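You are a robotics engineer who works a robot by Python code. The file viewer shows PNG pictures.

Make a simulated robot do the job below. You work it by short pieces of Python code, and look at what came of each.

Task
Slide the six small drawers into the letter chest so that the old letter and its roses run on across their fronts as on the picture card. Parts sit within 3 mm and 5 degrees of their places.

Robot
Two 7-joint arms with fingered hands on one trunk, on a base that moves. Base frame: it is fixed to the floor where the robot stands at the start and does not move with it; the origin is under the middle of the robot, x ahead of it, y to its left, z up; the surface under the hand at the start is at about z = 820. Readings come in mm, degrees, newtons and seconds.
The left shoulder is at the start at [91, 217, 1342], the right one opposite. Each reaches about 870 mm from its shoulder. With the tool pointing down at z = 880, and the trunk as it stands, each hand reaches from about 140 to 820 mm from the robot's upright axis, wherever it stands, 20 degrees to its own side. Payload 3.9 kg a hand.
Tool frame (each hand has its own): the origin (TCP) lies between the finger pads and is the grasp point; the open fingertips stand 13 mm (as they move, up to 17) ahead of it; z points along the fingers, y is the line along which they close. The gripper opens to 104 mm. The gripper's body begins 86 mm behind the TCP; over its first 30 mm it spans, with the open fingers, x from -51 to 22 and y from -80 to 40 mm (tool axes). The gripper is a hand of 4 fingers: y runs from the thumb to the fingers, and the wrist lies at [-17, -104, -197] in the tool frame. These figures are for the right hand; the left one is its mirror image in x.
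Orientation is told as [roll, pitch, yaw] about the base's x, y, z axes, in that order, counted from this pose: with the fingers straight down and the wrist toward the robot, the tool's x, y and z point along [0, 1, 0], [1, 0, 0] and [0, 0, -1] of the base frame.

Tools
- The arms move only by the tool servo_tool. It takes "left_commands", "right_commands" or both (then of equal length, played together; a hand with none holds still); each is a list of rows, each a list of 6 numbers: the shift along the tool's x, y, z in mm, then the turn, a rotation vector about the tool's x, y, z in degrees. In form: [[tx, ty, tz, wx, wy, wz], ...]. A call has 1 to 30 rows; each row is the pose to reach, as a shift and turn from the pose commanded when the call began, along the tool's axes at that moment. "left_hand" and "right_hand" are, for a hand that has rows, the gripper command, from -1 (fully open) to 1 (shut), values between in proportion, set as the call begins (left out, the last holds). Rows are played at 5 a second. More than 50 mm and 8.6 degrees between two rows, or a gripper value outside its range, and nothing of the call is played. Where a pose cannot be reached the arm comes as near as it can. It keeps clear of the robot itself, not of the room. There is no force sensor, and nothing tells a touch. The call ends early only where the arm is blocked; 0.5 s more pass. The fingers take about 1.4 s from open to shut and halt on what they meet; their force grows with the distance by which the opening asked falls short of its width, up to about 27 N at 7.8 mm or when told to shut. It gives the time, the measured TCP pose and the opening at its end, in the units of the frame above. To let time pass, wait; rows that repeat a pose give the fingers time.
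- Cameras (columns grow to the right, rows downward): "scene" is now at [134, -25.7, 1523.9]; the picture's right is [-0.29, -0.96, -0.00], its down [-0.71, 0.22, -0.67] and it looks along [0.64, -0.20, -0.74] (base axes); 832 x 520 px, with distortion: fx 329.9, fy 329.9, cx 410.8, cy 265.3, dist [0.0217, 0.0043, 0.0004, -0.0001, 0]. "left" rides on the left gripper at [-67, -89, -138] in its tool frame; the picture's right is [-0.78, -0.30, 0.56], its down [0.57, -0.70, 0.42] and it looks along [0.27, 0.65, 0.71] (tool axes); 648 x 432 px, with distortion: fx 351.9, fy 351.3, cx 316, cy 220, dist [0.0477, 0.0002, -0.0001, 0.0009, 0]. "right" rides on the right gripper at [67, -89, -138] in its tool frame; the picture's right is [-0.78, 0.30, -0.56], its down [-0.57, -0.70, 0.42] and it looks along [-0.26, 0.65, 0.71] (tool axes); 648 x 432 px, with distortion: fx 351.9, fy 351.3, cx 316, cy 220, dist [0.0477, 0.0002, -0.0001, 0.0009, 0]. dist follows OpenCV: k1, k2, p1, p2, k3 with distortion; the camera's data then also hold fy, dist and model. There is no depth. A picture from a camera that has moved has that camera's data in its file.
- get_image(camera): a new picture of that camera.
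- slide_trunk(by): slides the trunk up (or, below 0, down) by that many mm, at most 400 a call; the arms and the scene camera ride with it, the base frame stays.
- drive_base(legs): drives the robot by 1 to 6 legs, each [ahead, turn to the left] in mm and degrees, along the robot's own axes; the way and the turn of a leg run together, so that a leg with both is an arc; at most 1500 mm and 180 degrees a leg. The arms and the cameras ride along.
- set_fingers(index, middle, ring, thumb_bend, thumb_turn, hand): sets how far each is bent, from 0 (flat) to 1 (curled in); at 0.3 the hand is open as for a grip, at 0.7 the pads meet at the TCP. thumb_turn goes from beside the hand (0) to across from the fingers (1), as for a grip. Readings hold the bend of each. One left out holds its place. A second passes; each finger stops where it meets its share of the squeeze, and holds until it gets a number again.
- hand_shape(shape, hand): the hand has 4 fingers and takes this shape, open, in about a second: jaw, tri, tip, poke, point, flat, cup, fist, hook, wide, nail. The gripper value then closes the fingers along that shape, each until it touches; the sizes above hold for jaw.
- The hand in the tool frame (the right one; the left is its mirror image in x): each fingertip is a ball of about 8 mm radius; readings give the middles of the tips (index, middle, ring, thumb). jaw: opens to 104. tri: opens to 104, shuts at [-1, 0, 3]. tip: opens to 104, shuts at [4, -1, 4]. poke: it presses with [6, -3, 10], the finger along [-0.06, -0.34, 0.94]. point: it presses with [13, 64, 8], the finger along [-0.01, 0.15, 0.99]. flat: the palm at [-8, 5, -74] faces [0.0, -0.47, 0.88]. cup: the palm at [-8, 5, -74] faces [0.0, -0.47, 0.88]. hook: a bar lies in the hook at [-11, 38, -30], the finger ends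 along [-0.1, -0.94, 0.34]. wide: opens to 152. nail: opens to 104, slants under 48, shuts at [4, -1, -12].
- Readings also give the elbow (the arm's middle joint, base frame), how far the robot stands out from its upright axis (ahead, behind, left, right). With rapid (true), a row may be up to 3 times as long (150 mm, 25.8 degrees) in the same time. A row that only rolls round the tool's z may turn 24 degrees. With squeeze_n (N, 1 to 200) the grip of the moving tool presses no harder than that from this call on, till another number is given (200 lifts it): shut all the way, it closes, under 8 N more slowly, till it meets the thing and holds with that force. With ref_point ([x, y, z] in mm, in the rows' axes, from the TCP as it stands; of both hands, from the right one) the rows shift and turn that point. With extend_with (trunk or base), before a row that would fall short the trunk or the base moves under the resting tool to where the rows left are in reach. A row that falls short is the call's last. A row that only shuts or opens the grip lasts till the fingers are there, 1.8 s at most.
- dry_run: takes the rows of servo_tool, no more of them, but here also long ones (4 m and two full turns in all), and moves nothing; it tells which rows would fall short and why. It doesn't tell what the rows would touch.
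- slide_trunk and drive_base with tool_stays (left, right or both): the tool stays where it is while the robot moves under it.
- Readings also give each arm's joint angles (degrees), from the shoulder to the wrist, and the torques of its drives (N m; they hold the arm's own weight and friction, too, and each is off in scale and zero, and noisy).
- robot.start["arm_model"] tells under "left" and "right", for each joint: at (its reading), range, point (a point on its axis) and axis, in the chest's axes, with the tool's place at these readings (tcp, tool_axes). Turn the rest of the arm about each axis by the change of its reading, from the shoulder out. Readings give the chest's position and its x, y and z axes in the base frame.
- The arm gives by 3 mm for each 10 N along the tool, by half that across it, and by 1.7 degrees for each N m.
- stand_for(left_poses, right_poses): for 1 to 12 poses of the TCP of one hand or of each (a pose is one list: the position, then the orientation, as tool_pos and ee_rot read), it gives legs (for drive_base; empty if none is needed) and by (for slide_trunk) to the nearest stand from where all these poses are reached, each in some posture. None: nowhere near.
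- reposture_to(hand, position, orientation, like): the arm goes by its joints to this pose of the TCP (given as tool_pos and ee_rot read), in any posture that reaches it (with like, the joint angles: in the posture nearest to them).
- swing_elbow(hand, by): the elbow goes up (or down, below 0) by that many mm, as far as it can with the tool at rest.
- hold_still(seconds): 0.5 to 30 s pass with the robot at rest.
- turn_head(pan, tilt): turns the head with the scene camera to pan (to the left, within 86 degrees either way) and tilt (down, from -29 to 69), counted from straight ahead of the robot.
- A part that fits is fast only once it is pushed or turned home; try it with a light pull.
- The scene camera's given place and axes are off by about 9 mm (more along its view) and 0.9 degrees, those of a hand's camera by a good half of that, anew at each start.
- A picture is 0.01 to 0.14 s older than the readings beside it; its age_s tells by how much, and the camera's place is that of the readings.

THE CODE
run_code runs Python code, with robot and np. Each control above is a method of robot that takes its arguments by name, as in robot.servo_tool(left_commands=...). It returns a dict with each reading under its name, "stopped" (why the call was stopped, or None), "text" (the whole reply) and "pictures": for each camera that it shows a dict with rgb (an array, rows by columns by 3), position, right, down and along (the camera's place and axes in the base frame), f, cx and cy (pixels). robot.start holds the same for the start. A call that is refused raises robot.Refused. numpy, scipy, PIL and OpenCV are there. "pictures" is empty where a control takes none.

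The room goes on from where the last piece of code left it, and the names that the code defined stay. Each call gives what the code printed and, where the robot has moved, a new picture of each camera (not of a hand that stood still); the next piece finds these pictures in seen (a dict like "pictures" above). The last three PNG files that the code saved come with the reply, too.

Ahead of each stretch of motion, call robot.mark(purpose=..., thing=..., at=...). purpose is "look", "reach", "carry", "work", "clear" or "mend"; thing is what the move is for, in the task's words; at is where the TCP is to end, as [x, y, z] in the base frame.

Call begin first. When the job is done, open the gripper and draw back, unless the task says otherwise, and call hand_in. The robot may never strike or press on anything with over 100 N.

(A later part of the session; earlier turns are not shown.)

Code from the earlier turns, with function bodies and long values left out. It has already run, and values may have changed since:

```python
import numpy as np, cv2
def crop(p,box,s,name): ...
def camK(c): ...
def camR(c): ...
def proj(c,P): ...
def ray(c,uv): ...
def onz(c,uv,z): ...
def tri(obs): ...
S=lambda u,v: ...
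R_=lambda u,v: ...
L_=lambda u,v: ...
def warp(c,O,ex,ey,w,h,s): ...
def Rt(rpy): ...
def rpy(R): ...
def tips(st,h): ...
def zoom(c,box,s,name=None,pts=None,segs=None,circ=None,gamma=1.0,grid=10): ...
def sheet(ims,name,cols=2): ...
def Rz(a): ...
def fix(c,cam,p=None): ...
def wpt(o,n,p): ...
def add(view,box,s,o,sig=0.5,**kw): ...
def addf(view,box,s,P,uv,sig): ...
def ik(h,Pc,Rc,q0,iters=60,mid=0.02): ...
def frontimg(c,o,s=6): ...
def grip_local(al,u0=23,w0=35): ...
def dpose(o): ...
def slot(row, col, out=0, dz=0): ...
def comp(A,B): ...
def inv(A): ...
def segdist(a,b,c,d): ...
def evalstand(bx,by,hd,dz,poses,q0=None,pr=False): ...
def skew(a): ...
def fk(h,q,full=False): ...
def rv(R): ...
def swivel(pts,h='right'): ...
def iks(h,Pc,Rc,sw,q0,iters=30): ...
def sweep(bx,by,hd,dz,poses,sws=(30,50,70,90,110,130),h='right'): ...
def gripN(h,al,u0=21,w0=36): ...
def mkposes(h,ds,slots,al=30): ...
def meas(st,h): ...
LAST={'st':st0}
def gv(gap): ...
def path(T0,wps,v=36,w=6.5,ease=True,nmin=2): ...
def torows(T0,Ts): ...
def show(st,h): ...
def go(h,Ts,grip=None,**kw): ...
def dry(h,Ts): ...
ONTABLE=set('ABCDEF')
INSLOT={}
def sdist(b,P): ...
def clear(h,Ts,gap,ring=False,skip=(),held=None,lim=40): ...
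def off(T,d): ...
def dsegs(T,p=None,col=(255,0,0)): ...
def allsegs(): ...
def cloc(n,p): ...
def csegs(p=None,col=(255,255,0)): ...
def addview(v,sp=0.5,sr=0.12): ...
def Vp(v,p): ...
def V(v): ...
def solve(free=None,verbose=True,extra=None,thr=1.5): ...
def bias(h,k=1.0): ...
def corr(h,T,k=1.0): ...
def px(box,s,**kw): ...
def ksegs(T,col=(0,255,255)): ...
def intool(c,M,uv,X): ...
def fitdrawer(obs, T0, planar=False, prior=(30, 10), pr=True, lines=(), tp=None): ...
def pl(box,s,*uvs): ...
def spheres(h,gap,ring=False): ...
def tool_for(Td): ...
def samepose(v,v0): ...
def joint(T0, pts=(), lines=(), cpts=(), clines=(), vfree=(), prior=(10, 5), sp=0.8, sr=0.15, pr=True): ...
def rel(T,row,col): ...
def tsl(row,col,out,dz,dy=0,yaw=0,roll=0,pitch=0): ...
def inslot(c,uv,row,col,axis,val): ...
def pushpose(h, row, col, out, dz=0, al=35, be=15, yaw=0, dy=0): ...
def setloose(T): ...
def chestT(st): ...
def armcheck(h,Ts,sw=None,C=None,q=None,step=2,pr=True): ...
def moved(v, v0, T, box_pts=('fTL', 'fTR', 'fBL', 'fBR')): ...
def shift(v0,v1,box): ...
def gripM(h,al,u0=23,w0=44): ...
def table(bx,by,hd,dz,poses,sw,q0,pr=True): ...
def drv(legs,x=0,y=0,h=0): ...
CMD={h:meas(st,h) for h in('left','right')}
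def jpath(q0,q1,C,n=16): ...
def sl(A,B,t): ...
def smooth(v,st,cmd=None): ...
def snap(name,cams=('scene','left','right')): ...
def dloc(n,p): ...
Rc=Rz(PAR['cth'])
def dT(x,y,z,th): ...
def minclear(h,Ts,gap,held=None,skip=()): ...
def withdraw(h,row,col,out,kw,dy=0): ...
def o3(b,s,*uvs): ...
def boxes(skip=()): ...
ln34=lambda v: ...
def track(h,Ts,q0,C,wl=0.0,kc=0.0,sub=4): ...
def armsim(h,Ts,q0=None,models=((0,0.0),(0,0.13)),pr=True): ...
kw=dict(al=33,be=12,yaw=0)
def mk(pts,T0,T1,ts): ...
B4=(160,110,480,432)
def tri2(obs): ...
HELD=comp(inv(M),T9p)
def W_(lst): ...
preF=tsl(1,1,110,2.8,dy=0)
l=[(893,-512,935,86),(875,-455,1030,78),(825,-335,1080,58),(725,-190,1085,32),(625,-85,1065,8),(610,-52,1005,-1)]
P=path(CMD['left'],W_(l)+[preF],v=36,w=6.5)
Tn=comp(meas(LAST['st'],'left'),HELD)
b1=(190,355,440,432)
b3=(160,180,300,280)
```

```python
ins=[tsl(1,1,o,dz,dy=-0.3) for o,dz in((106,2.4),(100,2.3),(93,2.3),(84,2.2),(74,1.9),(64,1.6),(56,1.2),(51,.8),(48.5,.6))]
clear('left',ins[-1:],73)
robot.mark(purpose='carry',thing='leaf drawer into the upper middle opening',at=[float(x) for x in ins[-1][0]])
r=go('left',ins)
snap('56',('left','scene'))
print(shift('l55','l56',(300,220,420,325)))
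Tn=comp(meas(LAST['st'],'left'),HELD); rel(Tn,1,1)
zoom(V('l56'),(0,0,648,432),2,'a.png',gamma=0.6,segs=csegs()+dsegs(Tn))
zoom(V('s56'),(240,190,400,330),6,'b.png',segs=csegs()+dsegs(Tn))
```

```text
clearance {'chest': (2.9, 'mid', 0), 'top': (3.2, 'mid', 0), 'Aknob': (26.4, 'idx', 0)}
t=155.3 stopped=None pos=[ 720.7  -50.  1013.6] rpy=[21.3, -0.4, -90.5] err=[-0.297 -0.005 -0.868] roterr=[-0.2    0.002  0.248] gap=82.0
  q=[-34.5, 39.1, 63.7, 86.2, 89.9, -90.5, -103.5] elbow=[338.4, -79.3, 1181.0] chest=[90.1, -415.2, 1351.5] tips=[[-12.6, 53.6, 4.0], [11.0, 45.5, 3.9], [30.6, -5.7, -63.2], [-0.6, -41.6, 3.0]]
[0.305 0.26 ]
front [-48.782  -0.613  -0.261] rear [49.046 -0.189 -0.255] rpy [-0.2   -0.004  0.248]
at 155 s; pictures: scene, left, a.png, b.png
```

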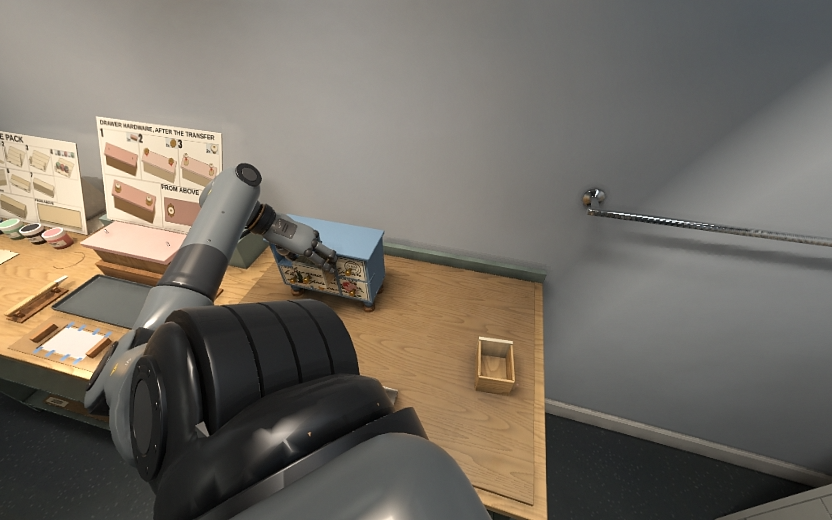

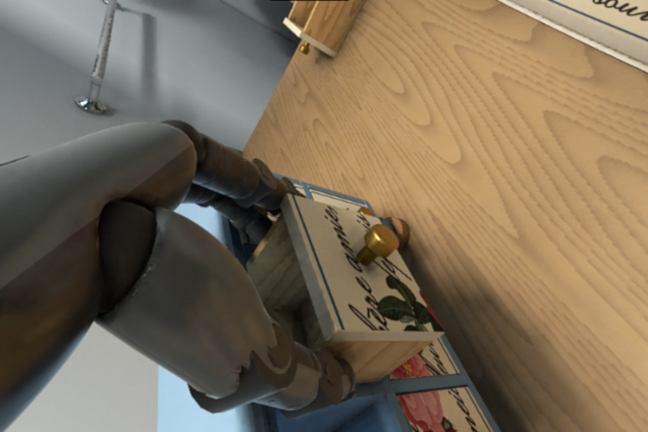

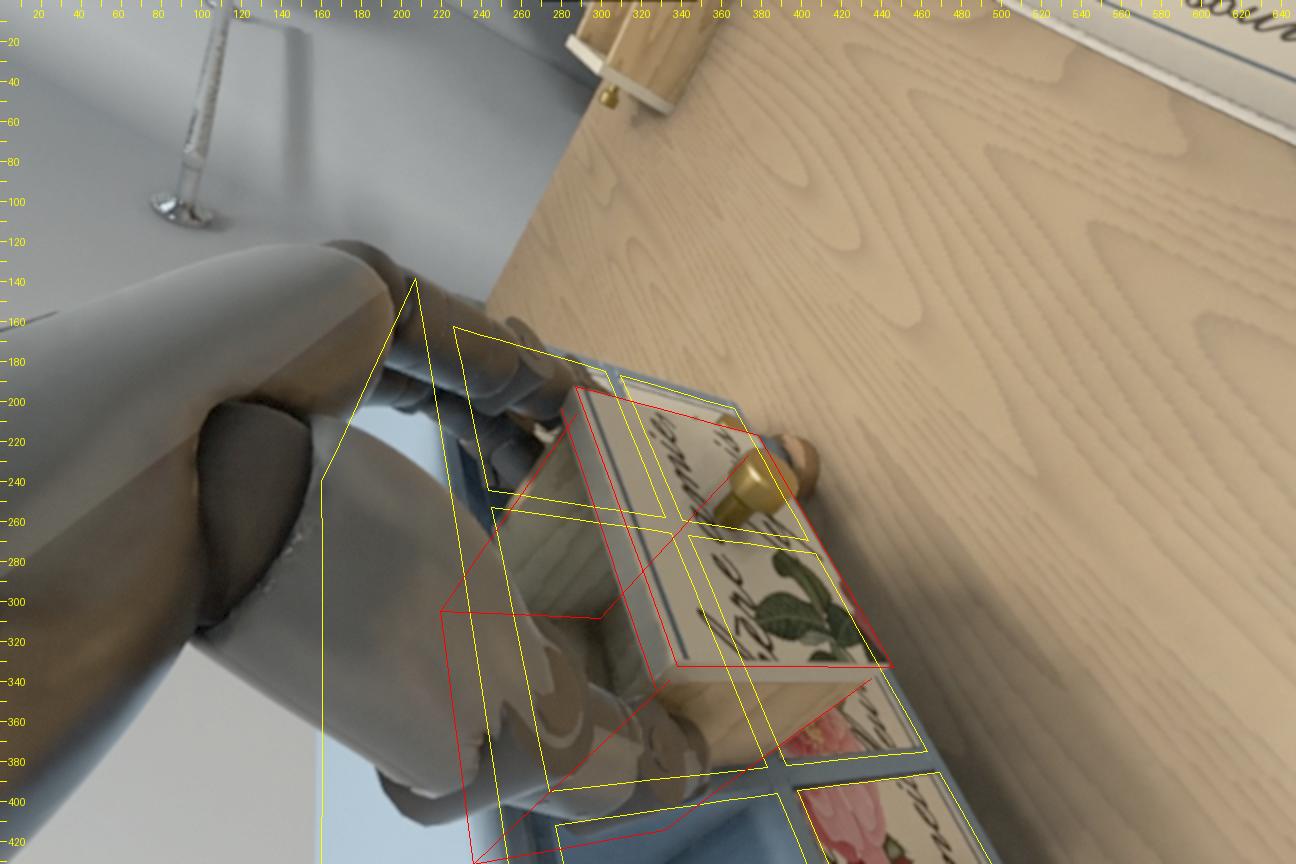

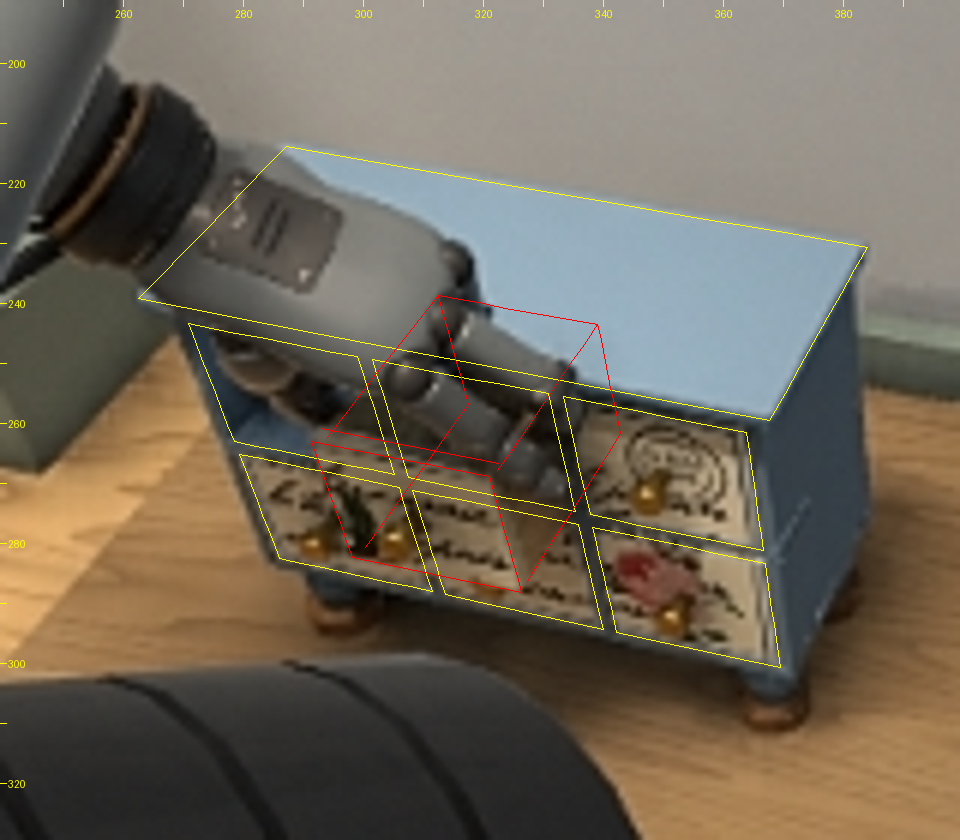

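```python
robot.mark(purpose='reach',thing='knob of the leaf drawer, to push it home',at=[float(x) for x in pushpose('left',1,1,55,-3,**kw)[0]])
r=robot.set_fingers(index=0.27,middle=0.32,thumb_bend=0.35,hand='left')
LAST['st']=r
print(r['time'],r['stopped'],r['left_finger_gap'],r['left_fingertips'],r['left_bend'],r['left_tool_pos'],r['left_ee_rot'],r['left_shape'])
snap('57',('left',))
print(shift('l56','l57',(300,220,420,325)))
Tn=slot(1,1,48.8,0)
zoom(V('l57'),B4,4,'a.png',gamma=0.6,segs=dsegs(Tn)+ksegs(Tn))
pth=withdraw('left',1,1,48.8,kw,dy=-1.0)
for T in pth: print(T[0].round(1), rpy(T[1]).round(1))
```

```text
156.1 None 96.1 [[-11.6, 59.7, 2.0], [10.8, 57.4, 3.6], [30.6, -5.7, -63.2], [1.6, -51.4, 4.1]] [0.29, 0.32, 1.0, 0.35, 1.0] [720.8, -50.1, 1013.5] [21.3, -0.3, -90.5] fingers
[-1.038 -0.852]
clearance {'chest': (2.7, 'mid', 0), 'top': (3.0, 'mid', 0), 'Aknob': (15.8, 'idx', 0), 'dr': (4.0, 'idx', 1), 'drknob': (9.5, 'mid', 9)}
arm: swivel 50 margins [25, 26, 25, 24, 24, 28] clear {} q [ -38.   32.   66.   92.   82.  -83. -118.]
clearance {'chest': (17.6, 'ringc', 2), 'top': (11.6, 'ringc', 2)}
[ 721.   -50.  1014.5] [ 21.3  -0.2 -90.7]
[ 716.3  -48.2 1019.1] [ 21.7   0.1 -90.8]
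[ 704.2  -47.6 1021.5] [ 24.3   1.6 -91.2]
[ 688.7  -46.9 1022.5] [ 27.2   3.5 -91.5]
[ 672.4  -43.9 1017.2] [ 29.1   4.7 -91.6]
[ 658.   -38.7 1008.6] [ 30.8   5.8 -91.7]
[649.1 -28.6 999.9] [ 33.    7.5 -91.8]
[649.4 -11.3 996.8] [ 33.   10.2 -91.8]
[649.9   0.1 996.1] [ 33.   11.5 -91.8]
[650.2   4.5 996. ] [ 33.   12.  -91.8]
at 156 s; pictures: scene, left, a.png
```

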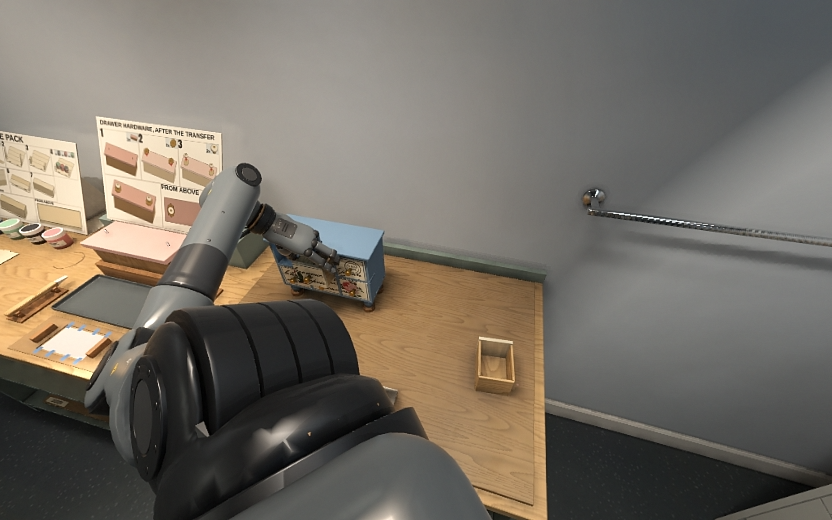

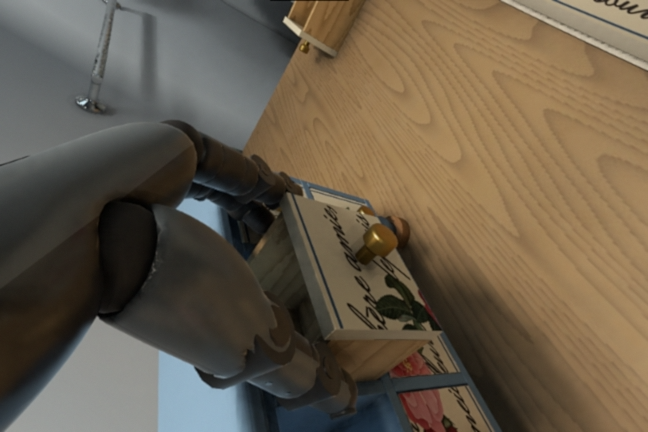

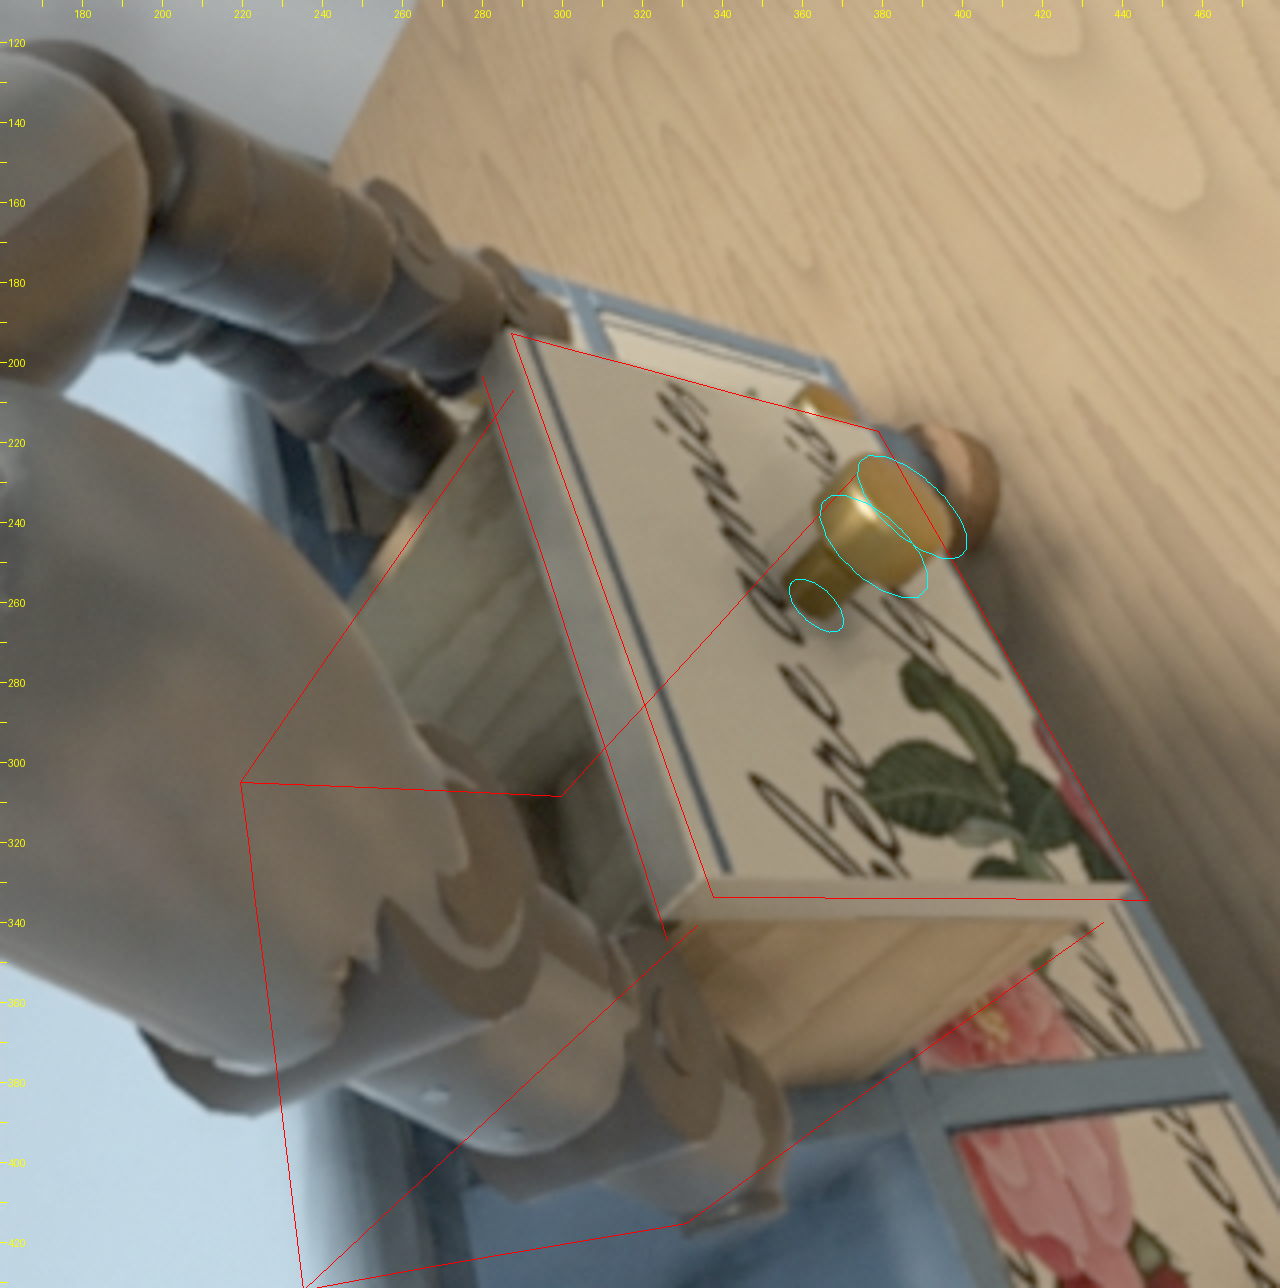

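```python
c0=CMD['left']
W=[(c0[0]+Rc@np.array(d,float),c0[1]) for d in ((-2,1.5,6),(-7,1.5,15))]+[(c0[0]+Rc@np.array([-20,1.5,19.]),pth[2][1]),(c0[0]+Rc@np.array([-38,2,15.]),pth[3][1]),(pth[4][0]+np.array([-4,0,2]),pth[4][1])]+pth[5:]
setloose(slot(1,1,48.8,0))
clear('left',W,96)
for T in W[:4]: clear('left',[T],96,lim=10)
r=go('left',W)
snap('58',('left','scene'))
print(tips(LAST['st'],'left'), comp(slot(1,1,48.8,0),(np.array([-18.2,0,33]),np.eye(3)))[0])
Tn=slot(1,1,48.8,0)
zoom(V('l58'),(0,0,648,432),2,'a.png',gamma=0.7,segs=csegs()+dsegs(Tn)+ksegs(Tn))
zoom(V('s58'),(240,190,400,330),6,'b.png',segs=csegs()+dsegs(Tn)+ksegs(Tn))
```

```text
clearance {'chest': (4.7, 'mid', 0), 'top': (3.9, 'mid', 1), 'Aknob': (20.1, 'idx', 0), 'dr': (5.1, 'idx', 0), 'drknob': (9.5, 'mid', 9)}
clearance {'chest': (4.7, 'mid', 0), 'top': (5.0, 'mid', 0), 'dr': (5.1, 'idx', 0)}
clearance {'chest': (9.7, 'mid', 0), 'top': (3.9, 'mid', 0), 'dr': (6.5, 'idx', 0)}
clearance {'dr': (6.4, 'idx', 0)}
clearance {'dr': (6.4, 'mid', 0)}
t=158.5 stopped=None pos=[652.3   6.3 996.3] rpy=[32.8, 11.8, -92.0] err=[2.067 1.844 0.284] roterr=[-0.193  0.202 -0.128] gap=99.4
  q=[-43.7, 23.1, 67.9, 100.5, 84.1, -83.6, -119.7] elbow=[248.2, -88.4, 1170.4] chest=[90.0, -415.3, 1351.5] tips=[[-11.6, 59.7, 2.0], [10.8, 57.4, 3.6], [30.6, -5.7, -63.2], [2.0, -54.0, 3.4]]
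[[ 641.655  -50.172  976.295]
 [ 661.34   -50.815  987.327]
 [ 643.488   -2.071 1065.693]
 [ 657.678   59.366 1005.606]] [677.386 -50.764 992.266]
at 159 s; pictures: scene, left, a.png, b.png
```

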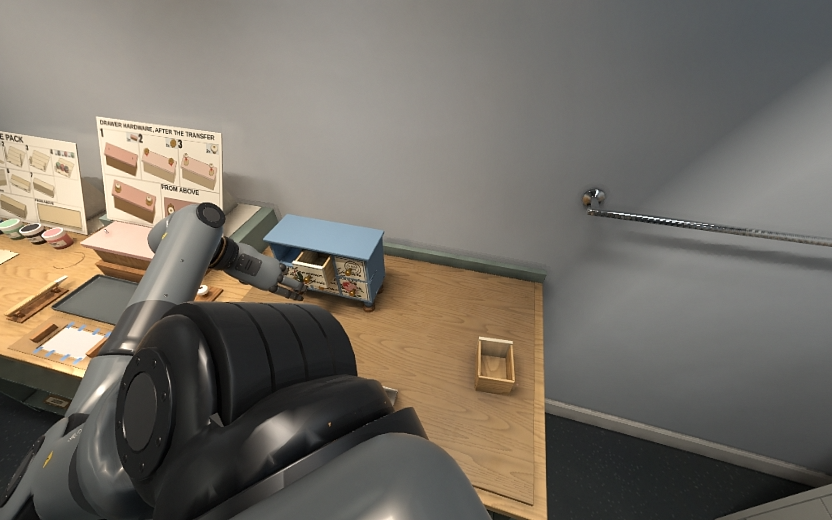

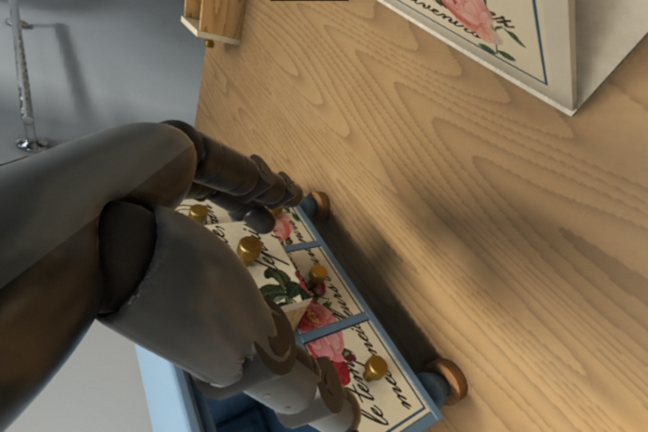

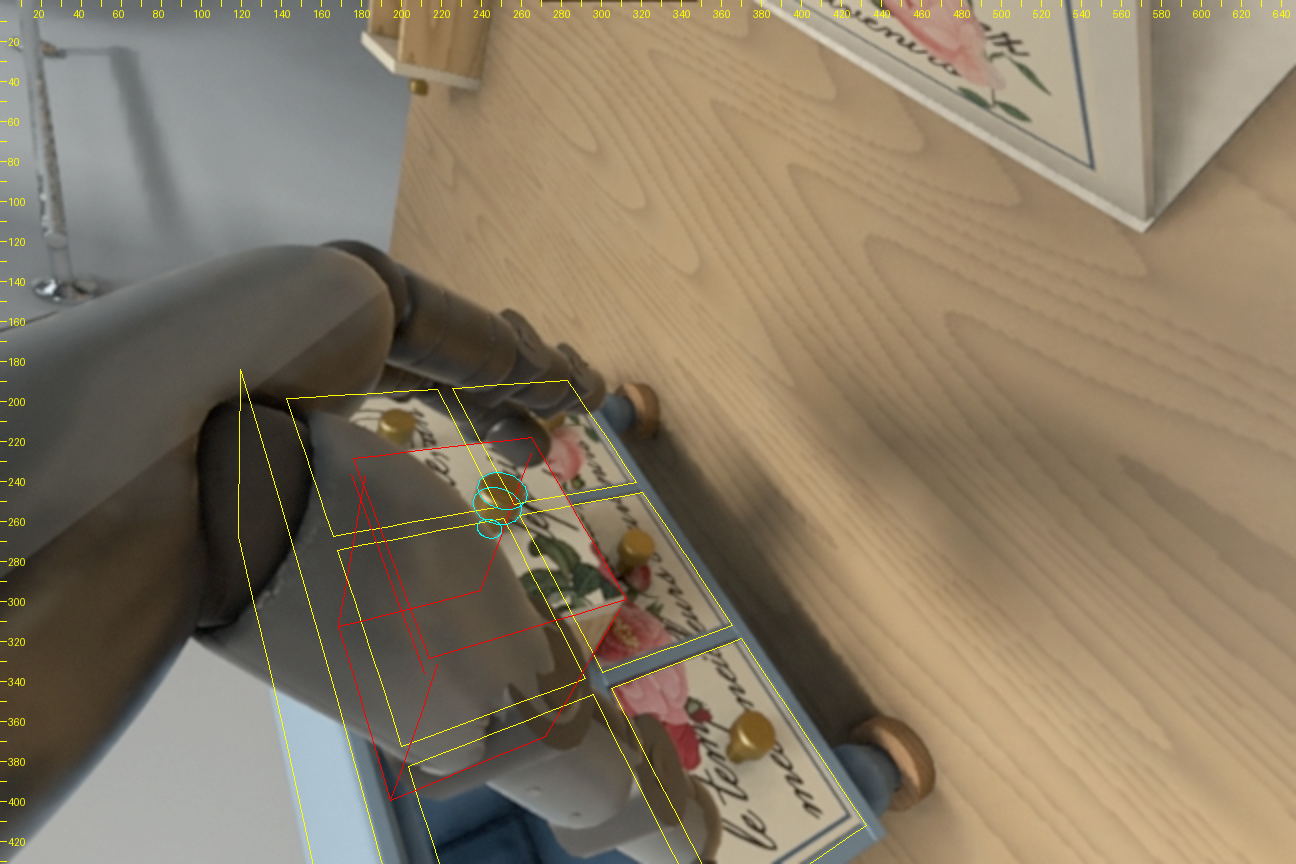

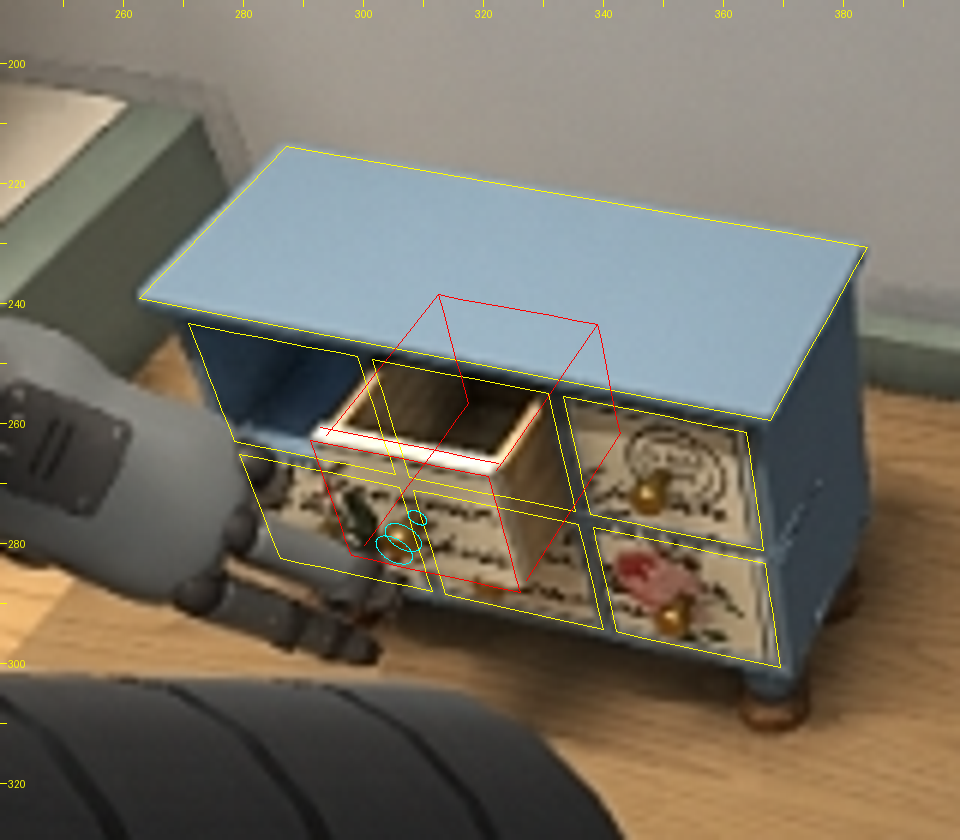

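```python
tm=np.array(LAST['st']['left_fingertips'][1])
def pushT(h,row,col,o,dz,R,tip,dy=0):
    S_=slot(row,col,o,0); p=S_[0]+S_[1]@np.array([-18.2-8,dy,33+dz])
    return (p-R@tip,R)
Rp=pushpose('left',1,1,0,0,**kw)[1]
old=pushpose('left',0,0,-0.8,-1,dy=0,**kw); print('E cmd tip',comp(inv(slot(0,0,0,0)),(old[0]+old[1]@np.array([11.8,57.2,4.6]),np.eye(3)))[0])
pp=[pushT('left',1,1,o,dz,Rp,tm) for o,dz in zip((53,46,37,28,19,11,5,1,-1.7),(-2.5,-2,-2,-1.5,-1.5,-1,-1,-1,-1))]
clear('left',pp[-1:],98)
robot.mark(purpose='work',thing='push the leaf drawer home',at=[float(x) for x in pp[-1][0]])
r=go('left',pp)
snap('59',('scene','left'))
Tn=slot(1,1,0,0)
print([comp(inv(Tn),(t,np.eye(3)))[0] for t in tips(LAST['st'],'left')])
zoom(V('l59'),(130,100,430,432),4,'a.png',segs=csegs()+ksegs(Tn),gamma=0.7)
zoom(V('s59'),(240,200,400,330),6,'b.png',segs=csegs()+ksegs(Tn))
```

```text
E cmd tip [-23.902  -1.16   32.371]
clearance {'chest': (15.9, 'ringc', 0), 'top': (9.9, 'ringc', 0), 'dr': (-32.7, 'mid', 0), 'drknob': (-11.4, 'idx', 0)}
t=160.8 stopped=None pos=[707.6   6.3 999.8] rpy=[32.7, 12.0, -92.3] err=[-3.065  1.358 -0.599] roterr=[ 0.011  0.293 -0.407] gap=99.5
  q=[-38.4, 32.8, 65.5, 90.6, 82.8, -82.9, -118.7] elbow=[303.0, -77.9, 1175.3] chest=[90.0, -415.0, 1352.1] tips=[[-11.6, 59.7, 2.0], [10.3, 58.8, 3.9], [30.6, -5.7, -63.2], [2.0, -54.0, 3.4]]
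[array([-47.77 ,   1.331,  20.346]), array([-28.326,  -0.076,  30.542]), array([-47.091,  49.15 , 109.911]), array([-34.67, 111.16,  50.02])]
at 161 s; pictures: scene, left, a.png, b.png
```

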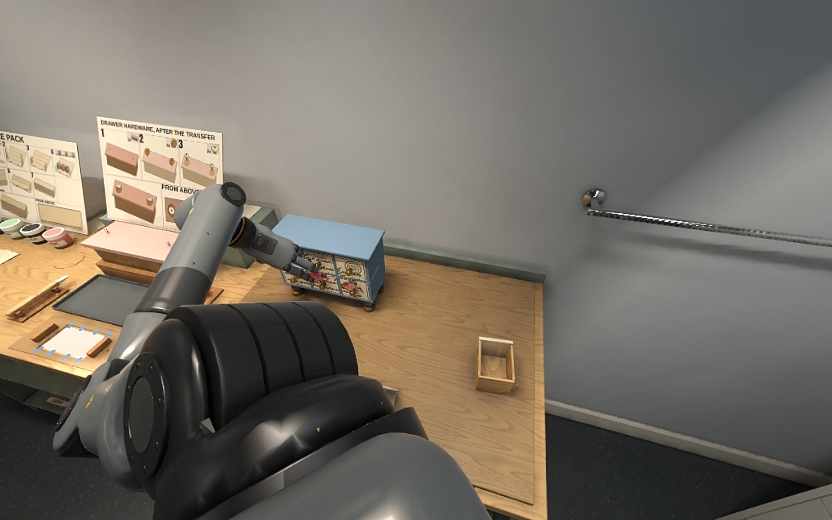

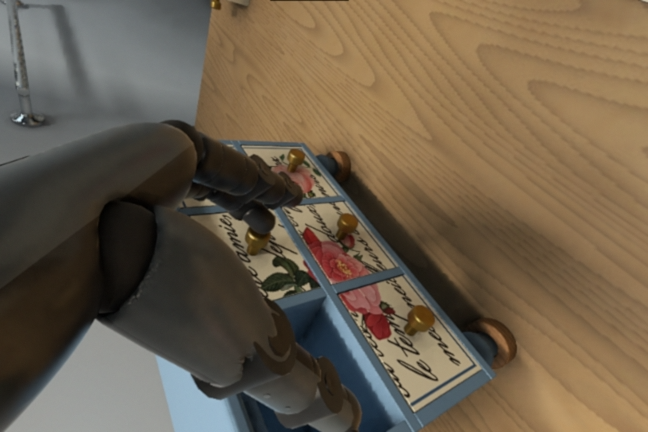

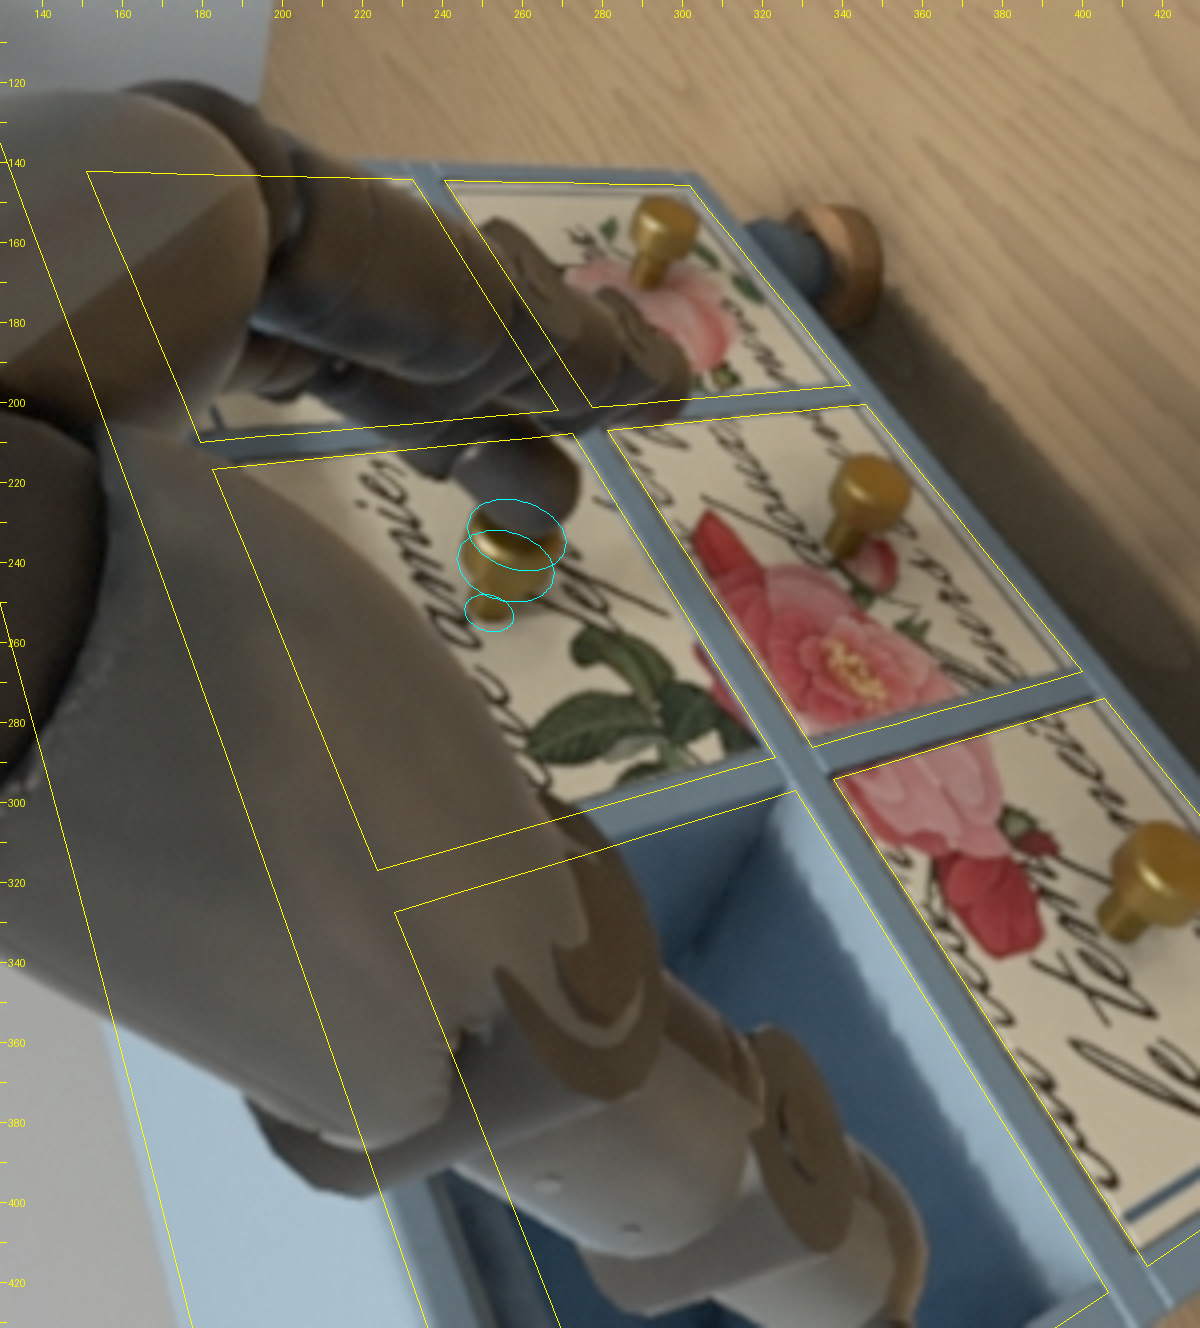

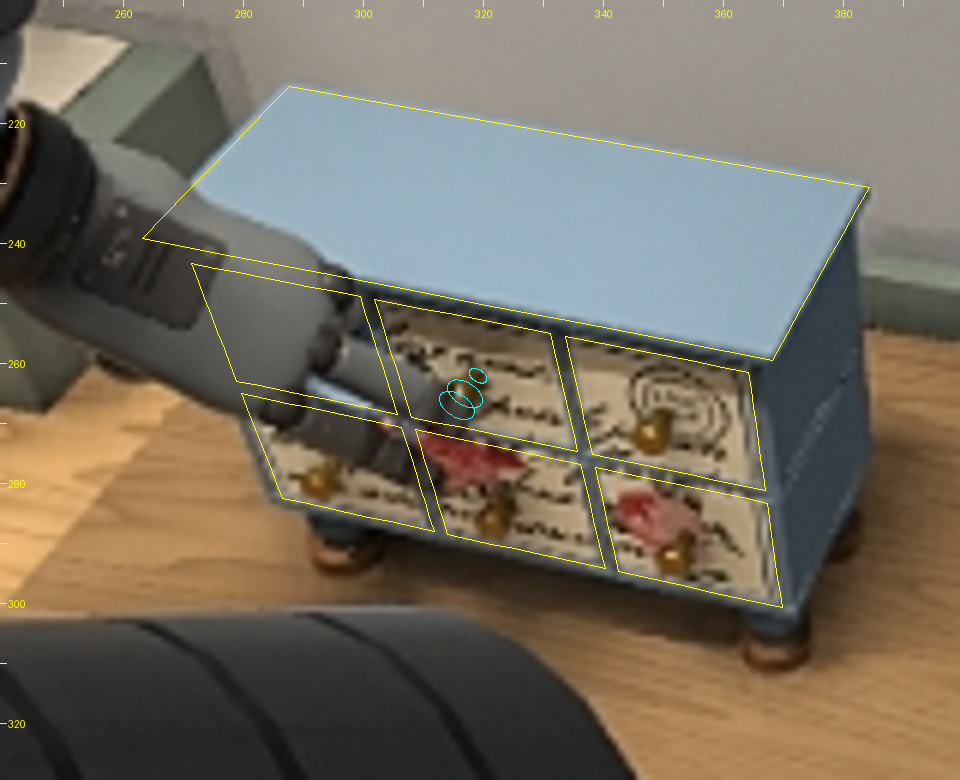

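```python
INSLOT['F']=(1,1); setloose(None)
GC=off(gripM('left',15,27,54.5),[0,1.0,0]); print(GC[0],rpy(GC[1]))
H=inv(GC); print('drawer centre in tool y',(H[0]+H[1]@np.array([27,0,54.5])))
TC=dpose('C')
preC=comp(TC,off(GC,[-7,0,40])); gC=comp(TC,GC)
clear('left',[gC],92)
for o in (52,53,54): clear('left',[comp(slot(1,0,o,0.5),GC)],73); 
clear('left',[comp(slot(1,0,53,0.5),GC)],96)
import copy
def simwith(dz,Ts,q0=None):
    s0=LAST['st']; s=dict(s0); s['chest position']=list(np.array(s0['chest position'])+np.array([0,0,dz])); LAST['st']=s
    try: return armsim('left',Ts,q0=q0)
    finally: LAST['st']=s0
c0=CMD['left']
for dz in (0,70):
    s=(c0[0]+Rc@np.array([-35,0,4])+np.array([0,0,dz]),c0[1])
    for nm,pts,ts in (('front',[(668,-120,1075),(680,-300,1060),(690,-450,1000)],(0.2,0.55,0.9)),('over',[(680,-40,1090),(760,-180,1115),(760,-370,1090),(700,-485,1000)],(0.1,0.35,0.7,0.95))):
        P=path(s,mk(pts,s,preC,ts)+[preC,gC],v=42,w=7)
        m=minclear('left',P[:-2],92,None)
        print(dz,nm,len(P),{k:round(float(x)) for k,x in m.items() if x<50}); o=simwith(dz,[s]+P)
print(type(o))
```

```text
[27.   1.  54.5] [-15.   0.  90.]
drawer centre in tool y [ 0. -1.  0.]
clearance {'table': (39.8, 'mid', 0), 'C': (1.8, 'th', 0), 'Cknob': (27.5, 'ringc', 0)}
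clearance {'chest': (5.3, 'idx', 0), 'top': (3.5, 'idx', 0), 'Fknob': (24.7, 'th', 0)}
clearance {'chest': (6.3, 'idx', 0), 'top': (4.5, 'idx', 0), 'Fknob': (24.8, 'th', 0)}
clearance {'chest': (7.3, 'idx', 0), 'top': (5.5, 'idx', 0), 'Fknob': (25.0, 'th', 0)}
clearance {'chest': (10.5, 'idx', 0), 'top': (4.6, 'idx', 0), 'Fknob': (14.5, 'th', 0)}
0 front 17 {'top': 48, 'C': 17, 'Fknob': 31}
sw [52, 52, 52, 51, 50, 48, 46, 42, 41] 
 clear [109, 132, 148, 137, 117, 92, 66, 45, 26] 23 margin 19 [ -4.  33.   6.  94.  69. -76. -41.]
sw [50, 48, 48, 49, 51, 54, 58, 59, 60] 
 clear [107, 126, 140, 132, 120, 108, 97, 84, 67] 65 margin 19 [ -5.  48.  -5.  95.  82. -63. -38.]
0 over 20 {'chest': 49, 'top': 44, 'C': 17, 'Fknob': 31}
sw [52, 52, 52, 53, 54, 56, 57, 57, 55, 54, 53] 
 clear [109, 142, 161, 151, 142, 134, 129, 112, 85, 59, 47] 47 margin 22 [ -5.  42.  -0.  95.  77. -68. -39.]
sw [50, 48, 47, 49, 53, 57, 62, 65, 66, 66, 66] 
 clear [107, 135, 149, 141, 137, 137, 144, 139, 120, 92, 79] 79 margin 20 [ -4.  52.  -8.  95.  85. -60. -38.]
70 front 17 {'C': 16}
sw [52, 51, 50, 48, 44, 39, 35, 30, 29] 
 clear [179, 178, 175, 163, 144, 121, 99, 80, 62] 60 margin 24 [  1.  23.  10.  81.  61. -75. -53.]
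sw [50, 48, 47, 48, 49, 50, 52, 52, 53] 
 clear [177, 173, 170, 163, 153, 143, 132, 117, 97] 95 margin 24 [ -1.  39.  -6.  82.  78. -62. -48.]
70 over 19 {'chest': 50, 'top': 47, 'C': 17}
sw [52, 52, 50, 49, 48, 47, 44, 42, 39, 38] 
 clear [179, 188, 186, 178, 166, 152, 137, 117, 95, 73] 70 margin 24 [ -0.  29.   4.  81.  67. -71. -51.]
sw [50, 48, 47, 49, 52, 56, 59, 60, 60, 60] 
 clear [177, 182, 180, 178, 177, 176, 175, 161, 136, 108] 104 margin 26 [ -0.  43. -10.  82.  81. -59. -47.]
<class 'numpy.float64'>
at 161 s; pictures: none, as the robot has not moved
```

```python
HELD=inv(GC)
preS=tsl(1,0,110,2.8)
def run_all(dz,pts,ts,l,pr=True):
    s=(c0[0]+Rc@np.array([-35,0,4])+np.array([0,0,dz]),c0[1])
    P=path(s,mk(pts,s,preC,ts)+[preC,gC],v=42,w=7)
    Q=path(gC,[(gC[0]+np.array([0,0,30.]),gC[1])]+W_(l)+[preS],v=36,w=7.5)
    I=[tsl(1,0,o,1) for o in (90,70,53)]
    ONTABLE.discard('C'); m=minclear('left',Q[2:],73,HELD); ONTABLE.add('C')
    print('len',len(P),len(Q),{k:round(float(x)) for k,x in m.items() if x<60})
    simwith(dz,[s]+P+Q+I)
    return P,Q
ov=([(680,-40,1090),(770,-180,1125),(785,-370,1110),(715,-490,1010)],(0.1,0.35,0.7,0.95))
l1=[(705,-485,950,192),(735,-420,1050,215),(740,-300,1085,255),(690,-150,1090,300),(625,-20,1070,340),(610,30,1005,356)]
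l2=[(700,-480,950,195),(690,-400,1030,225),(650,-270,1050,275),(610,-130,1040,320),(605,-10,1010,350),(615,32,975,358)]
for dz in (0,70):
    for l in (l1,l2):
        print('== dz',dz); run_all(dz,*ov,l)
```

```text
== dz 0
len 21 30 {'chest': 12, 'top': 10, 'Dknob': 52, 'Eknob': 36, 'Fknob': 34}
sw [52, 52, 52, 53, 55, 57, 59, 59, 58, 57, 56, 56, 57, 57, 57, 55, 54, 53, 52, 51, 50, 49, 48, 47, 46, 44, 43, 42] 
 clear [109, 141, 162, 155, 148, 146, 150, 137, 109, 80, 58, 59, 79, 96, 110, 117, 123, 131, 141, 151, 160, 167, 171, 166, 139, 101, 90, 83] 54 margin 7 [-31.  27.  48. 101.   4. -86.  96.]
sw [50, 48, 47, 49, 53, 58, 63, 67, 68, 68, 68, 68, 71, 72, 70, 64, 58, 53, 48, 44, 39, 35, 30, 23, 15, 8, 2, -3] 
 clear [107, 135, 151, 144, 141, 148, 162, 161, 141, 114, 87, 90, 120, 147, 158, 148, 137, 131, 129, 131, 131, 129, 123, 107, 82, 50, 34, 23] 23 margin 7 [  3.  15.  75.  96. -25. -81.  63.]
== dz 0
len 21 29 {'chest': 12, 'top': 10, 'Aknob': 39, 'Dknob': 52, 'Eknob': 36, 'Fknob': 24}
sw [52, 52, 52, 53, 55, 57, 59, 59, 58, 57, 56, 56, 57, 57, 57, 55, 54, 52, 51, 49, 48, 47, 46, 45, 44, 43, 41] 
 clear [109, 141, 162, 155, 148, 146, 150, 137, 109, 80, 58, 59, 78, 95, 111, 124, 137, 149, 159, 167, 171, 168, 157, 140, 111, 94, 84] 54 margin -5 [-30.  27.  49. 101.   3. -86.  95.]
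sw [50, 48, 47, 49, 53, 58, 63, 67, 68, 68, 68, 68, 71, 72, 68, 61, 54, 48, 43, 38, 34, 29, 24, 18, 12, 6, 0] 
 clear [107, 135, 151, 144, 141, 148, 162, 161, 141, 114, 87, 90, 120, 145, 150, 141, 137, 139, 144, 148, 148, 140, 122, 96, 65, 44, 28] 23 margin -5 [  3.  15.  74.  96. -25. -81.  64.]
== dz 70
len 20 30 {'chest': 12, 'top': 10, 'Dknob': 52, 'Eknob': 36, 'Fknob': 34}
sw [52, 52, 50, 49, 49, 48, 46, 44, 42, 40, 40, 40, 41, 40, 39, 38, 37, 36, 34, 33, 32, 31, 30, 29, 27, 25, 24] 
 clear [179, 188, 189, 182, 172, 165, 156, 134, 111, 85, 73, 85, 103, 115, 124, 131, 138, 145, 154, 162, 168, 172, 170, 157, 121, 103, 96] 73 margin 11 [-16.  17.  56.  91. -12. -75.  86.]
sw [50, 48, 47, 49, 53, 57, 60, 62, 62, 62, 61, 63, 66, 68, 67, 62, 56, 49, 43, 38, 33, 28, 23, 17, 11, 7, 2] 
 clear [177, 182, 183, 182, 183, 182, 164, 180, 157, 123, 107, 128, 161, 189, 201, 195, 185, 177, 174, 173, 171, 167, 158, 138, 105, 88, 80] 78 margin 11 [  0.  11.  72.  89. -25. -71.  70.]
== dz 70
len 20 29 {'chest': 12, 'top': 10, 'Aknob': 39, 'Dknob': 52, 'Eknob': 36, 'Fknob': 24}
sw [52, 52, 50, 49, 49, 48, 46, 44, 42, 40, 40, 40, 40, 40, 39, 37, 35, 33, 30, 28, 27, 26, 27, 26, 25, 24, 22] 
 clear [179, 188, 189, 182, 172, 165, 156, 134, 111, 85, 73, 84, 101, 114, 130, 142, 154, 165, 173, 178, 177, 169, 154, 133, 105, 98, 94] 73 margin 2 [-16.  16.  56.  91. -12. -75.  85.]
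sw [50, 48, 47, 49, 53, 57, 60, 62, 62, 62, 61, 63, 66, 68, 65, 58, 50, 43, 38, 35, 32, 29, 26, 20, 14, 9, 4] 
 clear [177, 182, 183, 182, 183, 182, 164, 180, 157, 123, 107, 127, 159, 181, 187, 180, 177, 179, 182, 184, 182, 172, 153, 127, 96, 86, 80] 80 margin 2 [ -2.  12.  70.  89. -23. -72.  73.]
at 161 s; pictures: none, as the robot has not moved
```

```python
fr=([(672,-120,1085),(700,-300,1070),(695,-455,1005)],(0.2,0.55,0.9))
l3=[(703,-485,930,195),(715,-420,975,228),(690,-310,985,275),(635,-190,985,320),(606,-60,985,350),(610,25,972,358)]
l4=[(703,-485,930,190),(720,-420,975,210),(690,-300,985,250),(625,-170,985,300),(600,-50,985,340),(610,25,972,357)]
l5=[(700,-490,925,200),(705,-450,965,245),(680,-350,985,300),(630,-220,985,340),(608,-70,985,356),(612,25,972,358)]
for l in (l3,l4,l5):
    P,Q=run_all(70,*fr,l)
    C=(chestT(LAST['st'])[0]+np.array([0,0,70]),chestT(LAST['st'])[1])
    s=(c0[0]+Rc@np.array([-35,0,4])+np.array([0,0,70]),c0[1])
    o=track('left',[s]+P+Q,np.array(LAST['st']['left_joint angles']),C,kc=0.05)
    qs=np.array([q for q,p in o]); print(' min',qs.min(0).round(),'max',qs.max(0).round())
```

```text
len 17 29 {'chest': 12, 'top': 10, 'Bknob': 59, 'Aknob': 8, 'Dknob': 52, 'Eknob': 36, 'Fknob': 12}
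sw [52, 51, 50, 48, 45, 41, 36, 32, 30, 31, 30, 28, 26, 23, 20, 16, 12, 7, 5, 5, 8, 12, 15, 15, 13] 
 clear [179, 182, 180, 166, 145, 124, 103, 84, 64, 65, 79, 85, 90, 95, 102, 109, 114, 119, 124, 124, 122, 115, 104, 93, 87] 62 margin 6 [ -8.  14.  63.  90. -18. -74.  78.]
sw [50, 48, 47, 48, 49, 52, 53, 54, 54, 56, 60, 61, 61, 56, 49, 42, 36, 31, 28, 26, 26, 24, 21, 15, 9] 
 clear [177, 177, 174, 166, 156, 148, 138, 121, 99, 104, 132, 146, 150, 143, 136, 131, 130, 131, 133, 134, 132, 124, 109, 94, 84] 82 margin 15 [ -4.  12.  68.  89. -21. -73.  75.]
 min [ -41.   -4.   -2.   82.  -15.  -88. -118.] max [ -1.  42.  68. 129.  83. -58.  84.]
len 17 29 {'chest': 12, 'top': 10, 'Bknob': 60, 'Aknob': 12, 'Dknob': 52, 'Eknob': 36, 'Fknob': 17}
sw [52, 51, 50, 48, 45, 41, 36, 32, 30, 31, 31, 30, 30, 29, 28, 26, 23, 20, 17, 15, 14, 14, 13, 12, 10] 
 clear [179, 182, 180, 166, 145, 124, 103, 84, 64, 65, 80, 90, 97, 104, 111, 119, 126, 132, 134, 133, 129, 120, 102, 91, 85] 62 margin 7 [ -7.  13.  65.  89. -19. -73.  77.]
sw [50, 48, 47, 48, 49, 52, 53, 54, 54, 56, 60, 63, 64, 61, 54, 47, 41, 36, 34, 31, 29, 25, 20, 14, 8] 
 clear [177, 177, 174, 166, 156, 148, 138, 121, 99, 104, 133, 157, 162, 155, 146, 140, 139, 141, 142, 141, 138, 129, 108, 93, 83] 81 margin 12 [ -3.  12.  68.  89. -22. -72.  74.]
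 min [ -41.   -7.   -2.   82.  -14.  -88. -118.] max [ -1.  45.  68. 132.  83. -58.  79.]
len 17 32 {'chest': 12, 'top': 10, 'Bknob': 58, 'Aknob': 1, 'Dknob': 52, 'Eknob': 36, 'Fknob': 13}
sw [52, 51, 50, 48, 45, 41, 36, 32, 30, 31, 29, 25, 21, 16, 10, 3, -2, -6, -9, -9, -7, 1, 8, 14, 16, 15, 13] 
 clear [179, 182, 180, 166, 145, 124, 103, 84, 64, 65, 75, 79, 81, 84, 94, 106, 118, 125, 129, 128, 122, 117, 113, 109, 97, 90, 87] 62 margin 3 [ -9.  14.  62.  90. -17. -74.  79.]
sw [50, 48, 47, 48, 49, 52, 53, 54, 54, 56, 59, 59, 56, 49, 42, 36, 30, 25, 20, 16, 15, 18, 19, 20, 17, 11, 6] 
 clear [177, 177, 174, 166, 156, 148, 138, 121, 99, 104, 127, 134, 131, 122, 116, 115, 116, 116, 117, 120, 121, 123, 120, 114, 98, 87, 81] 81 margin 18 [ -4.  12.  68.  89. -22. -72.  74.]
 min [ -41.   -3.   -2.   82.  -28.  -88. -118.] max [ -1.  40.  68. 125.  83. -57.  92.]
at 161 s; pictures: none, as the robot has not moved
```

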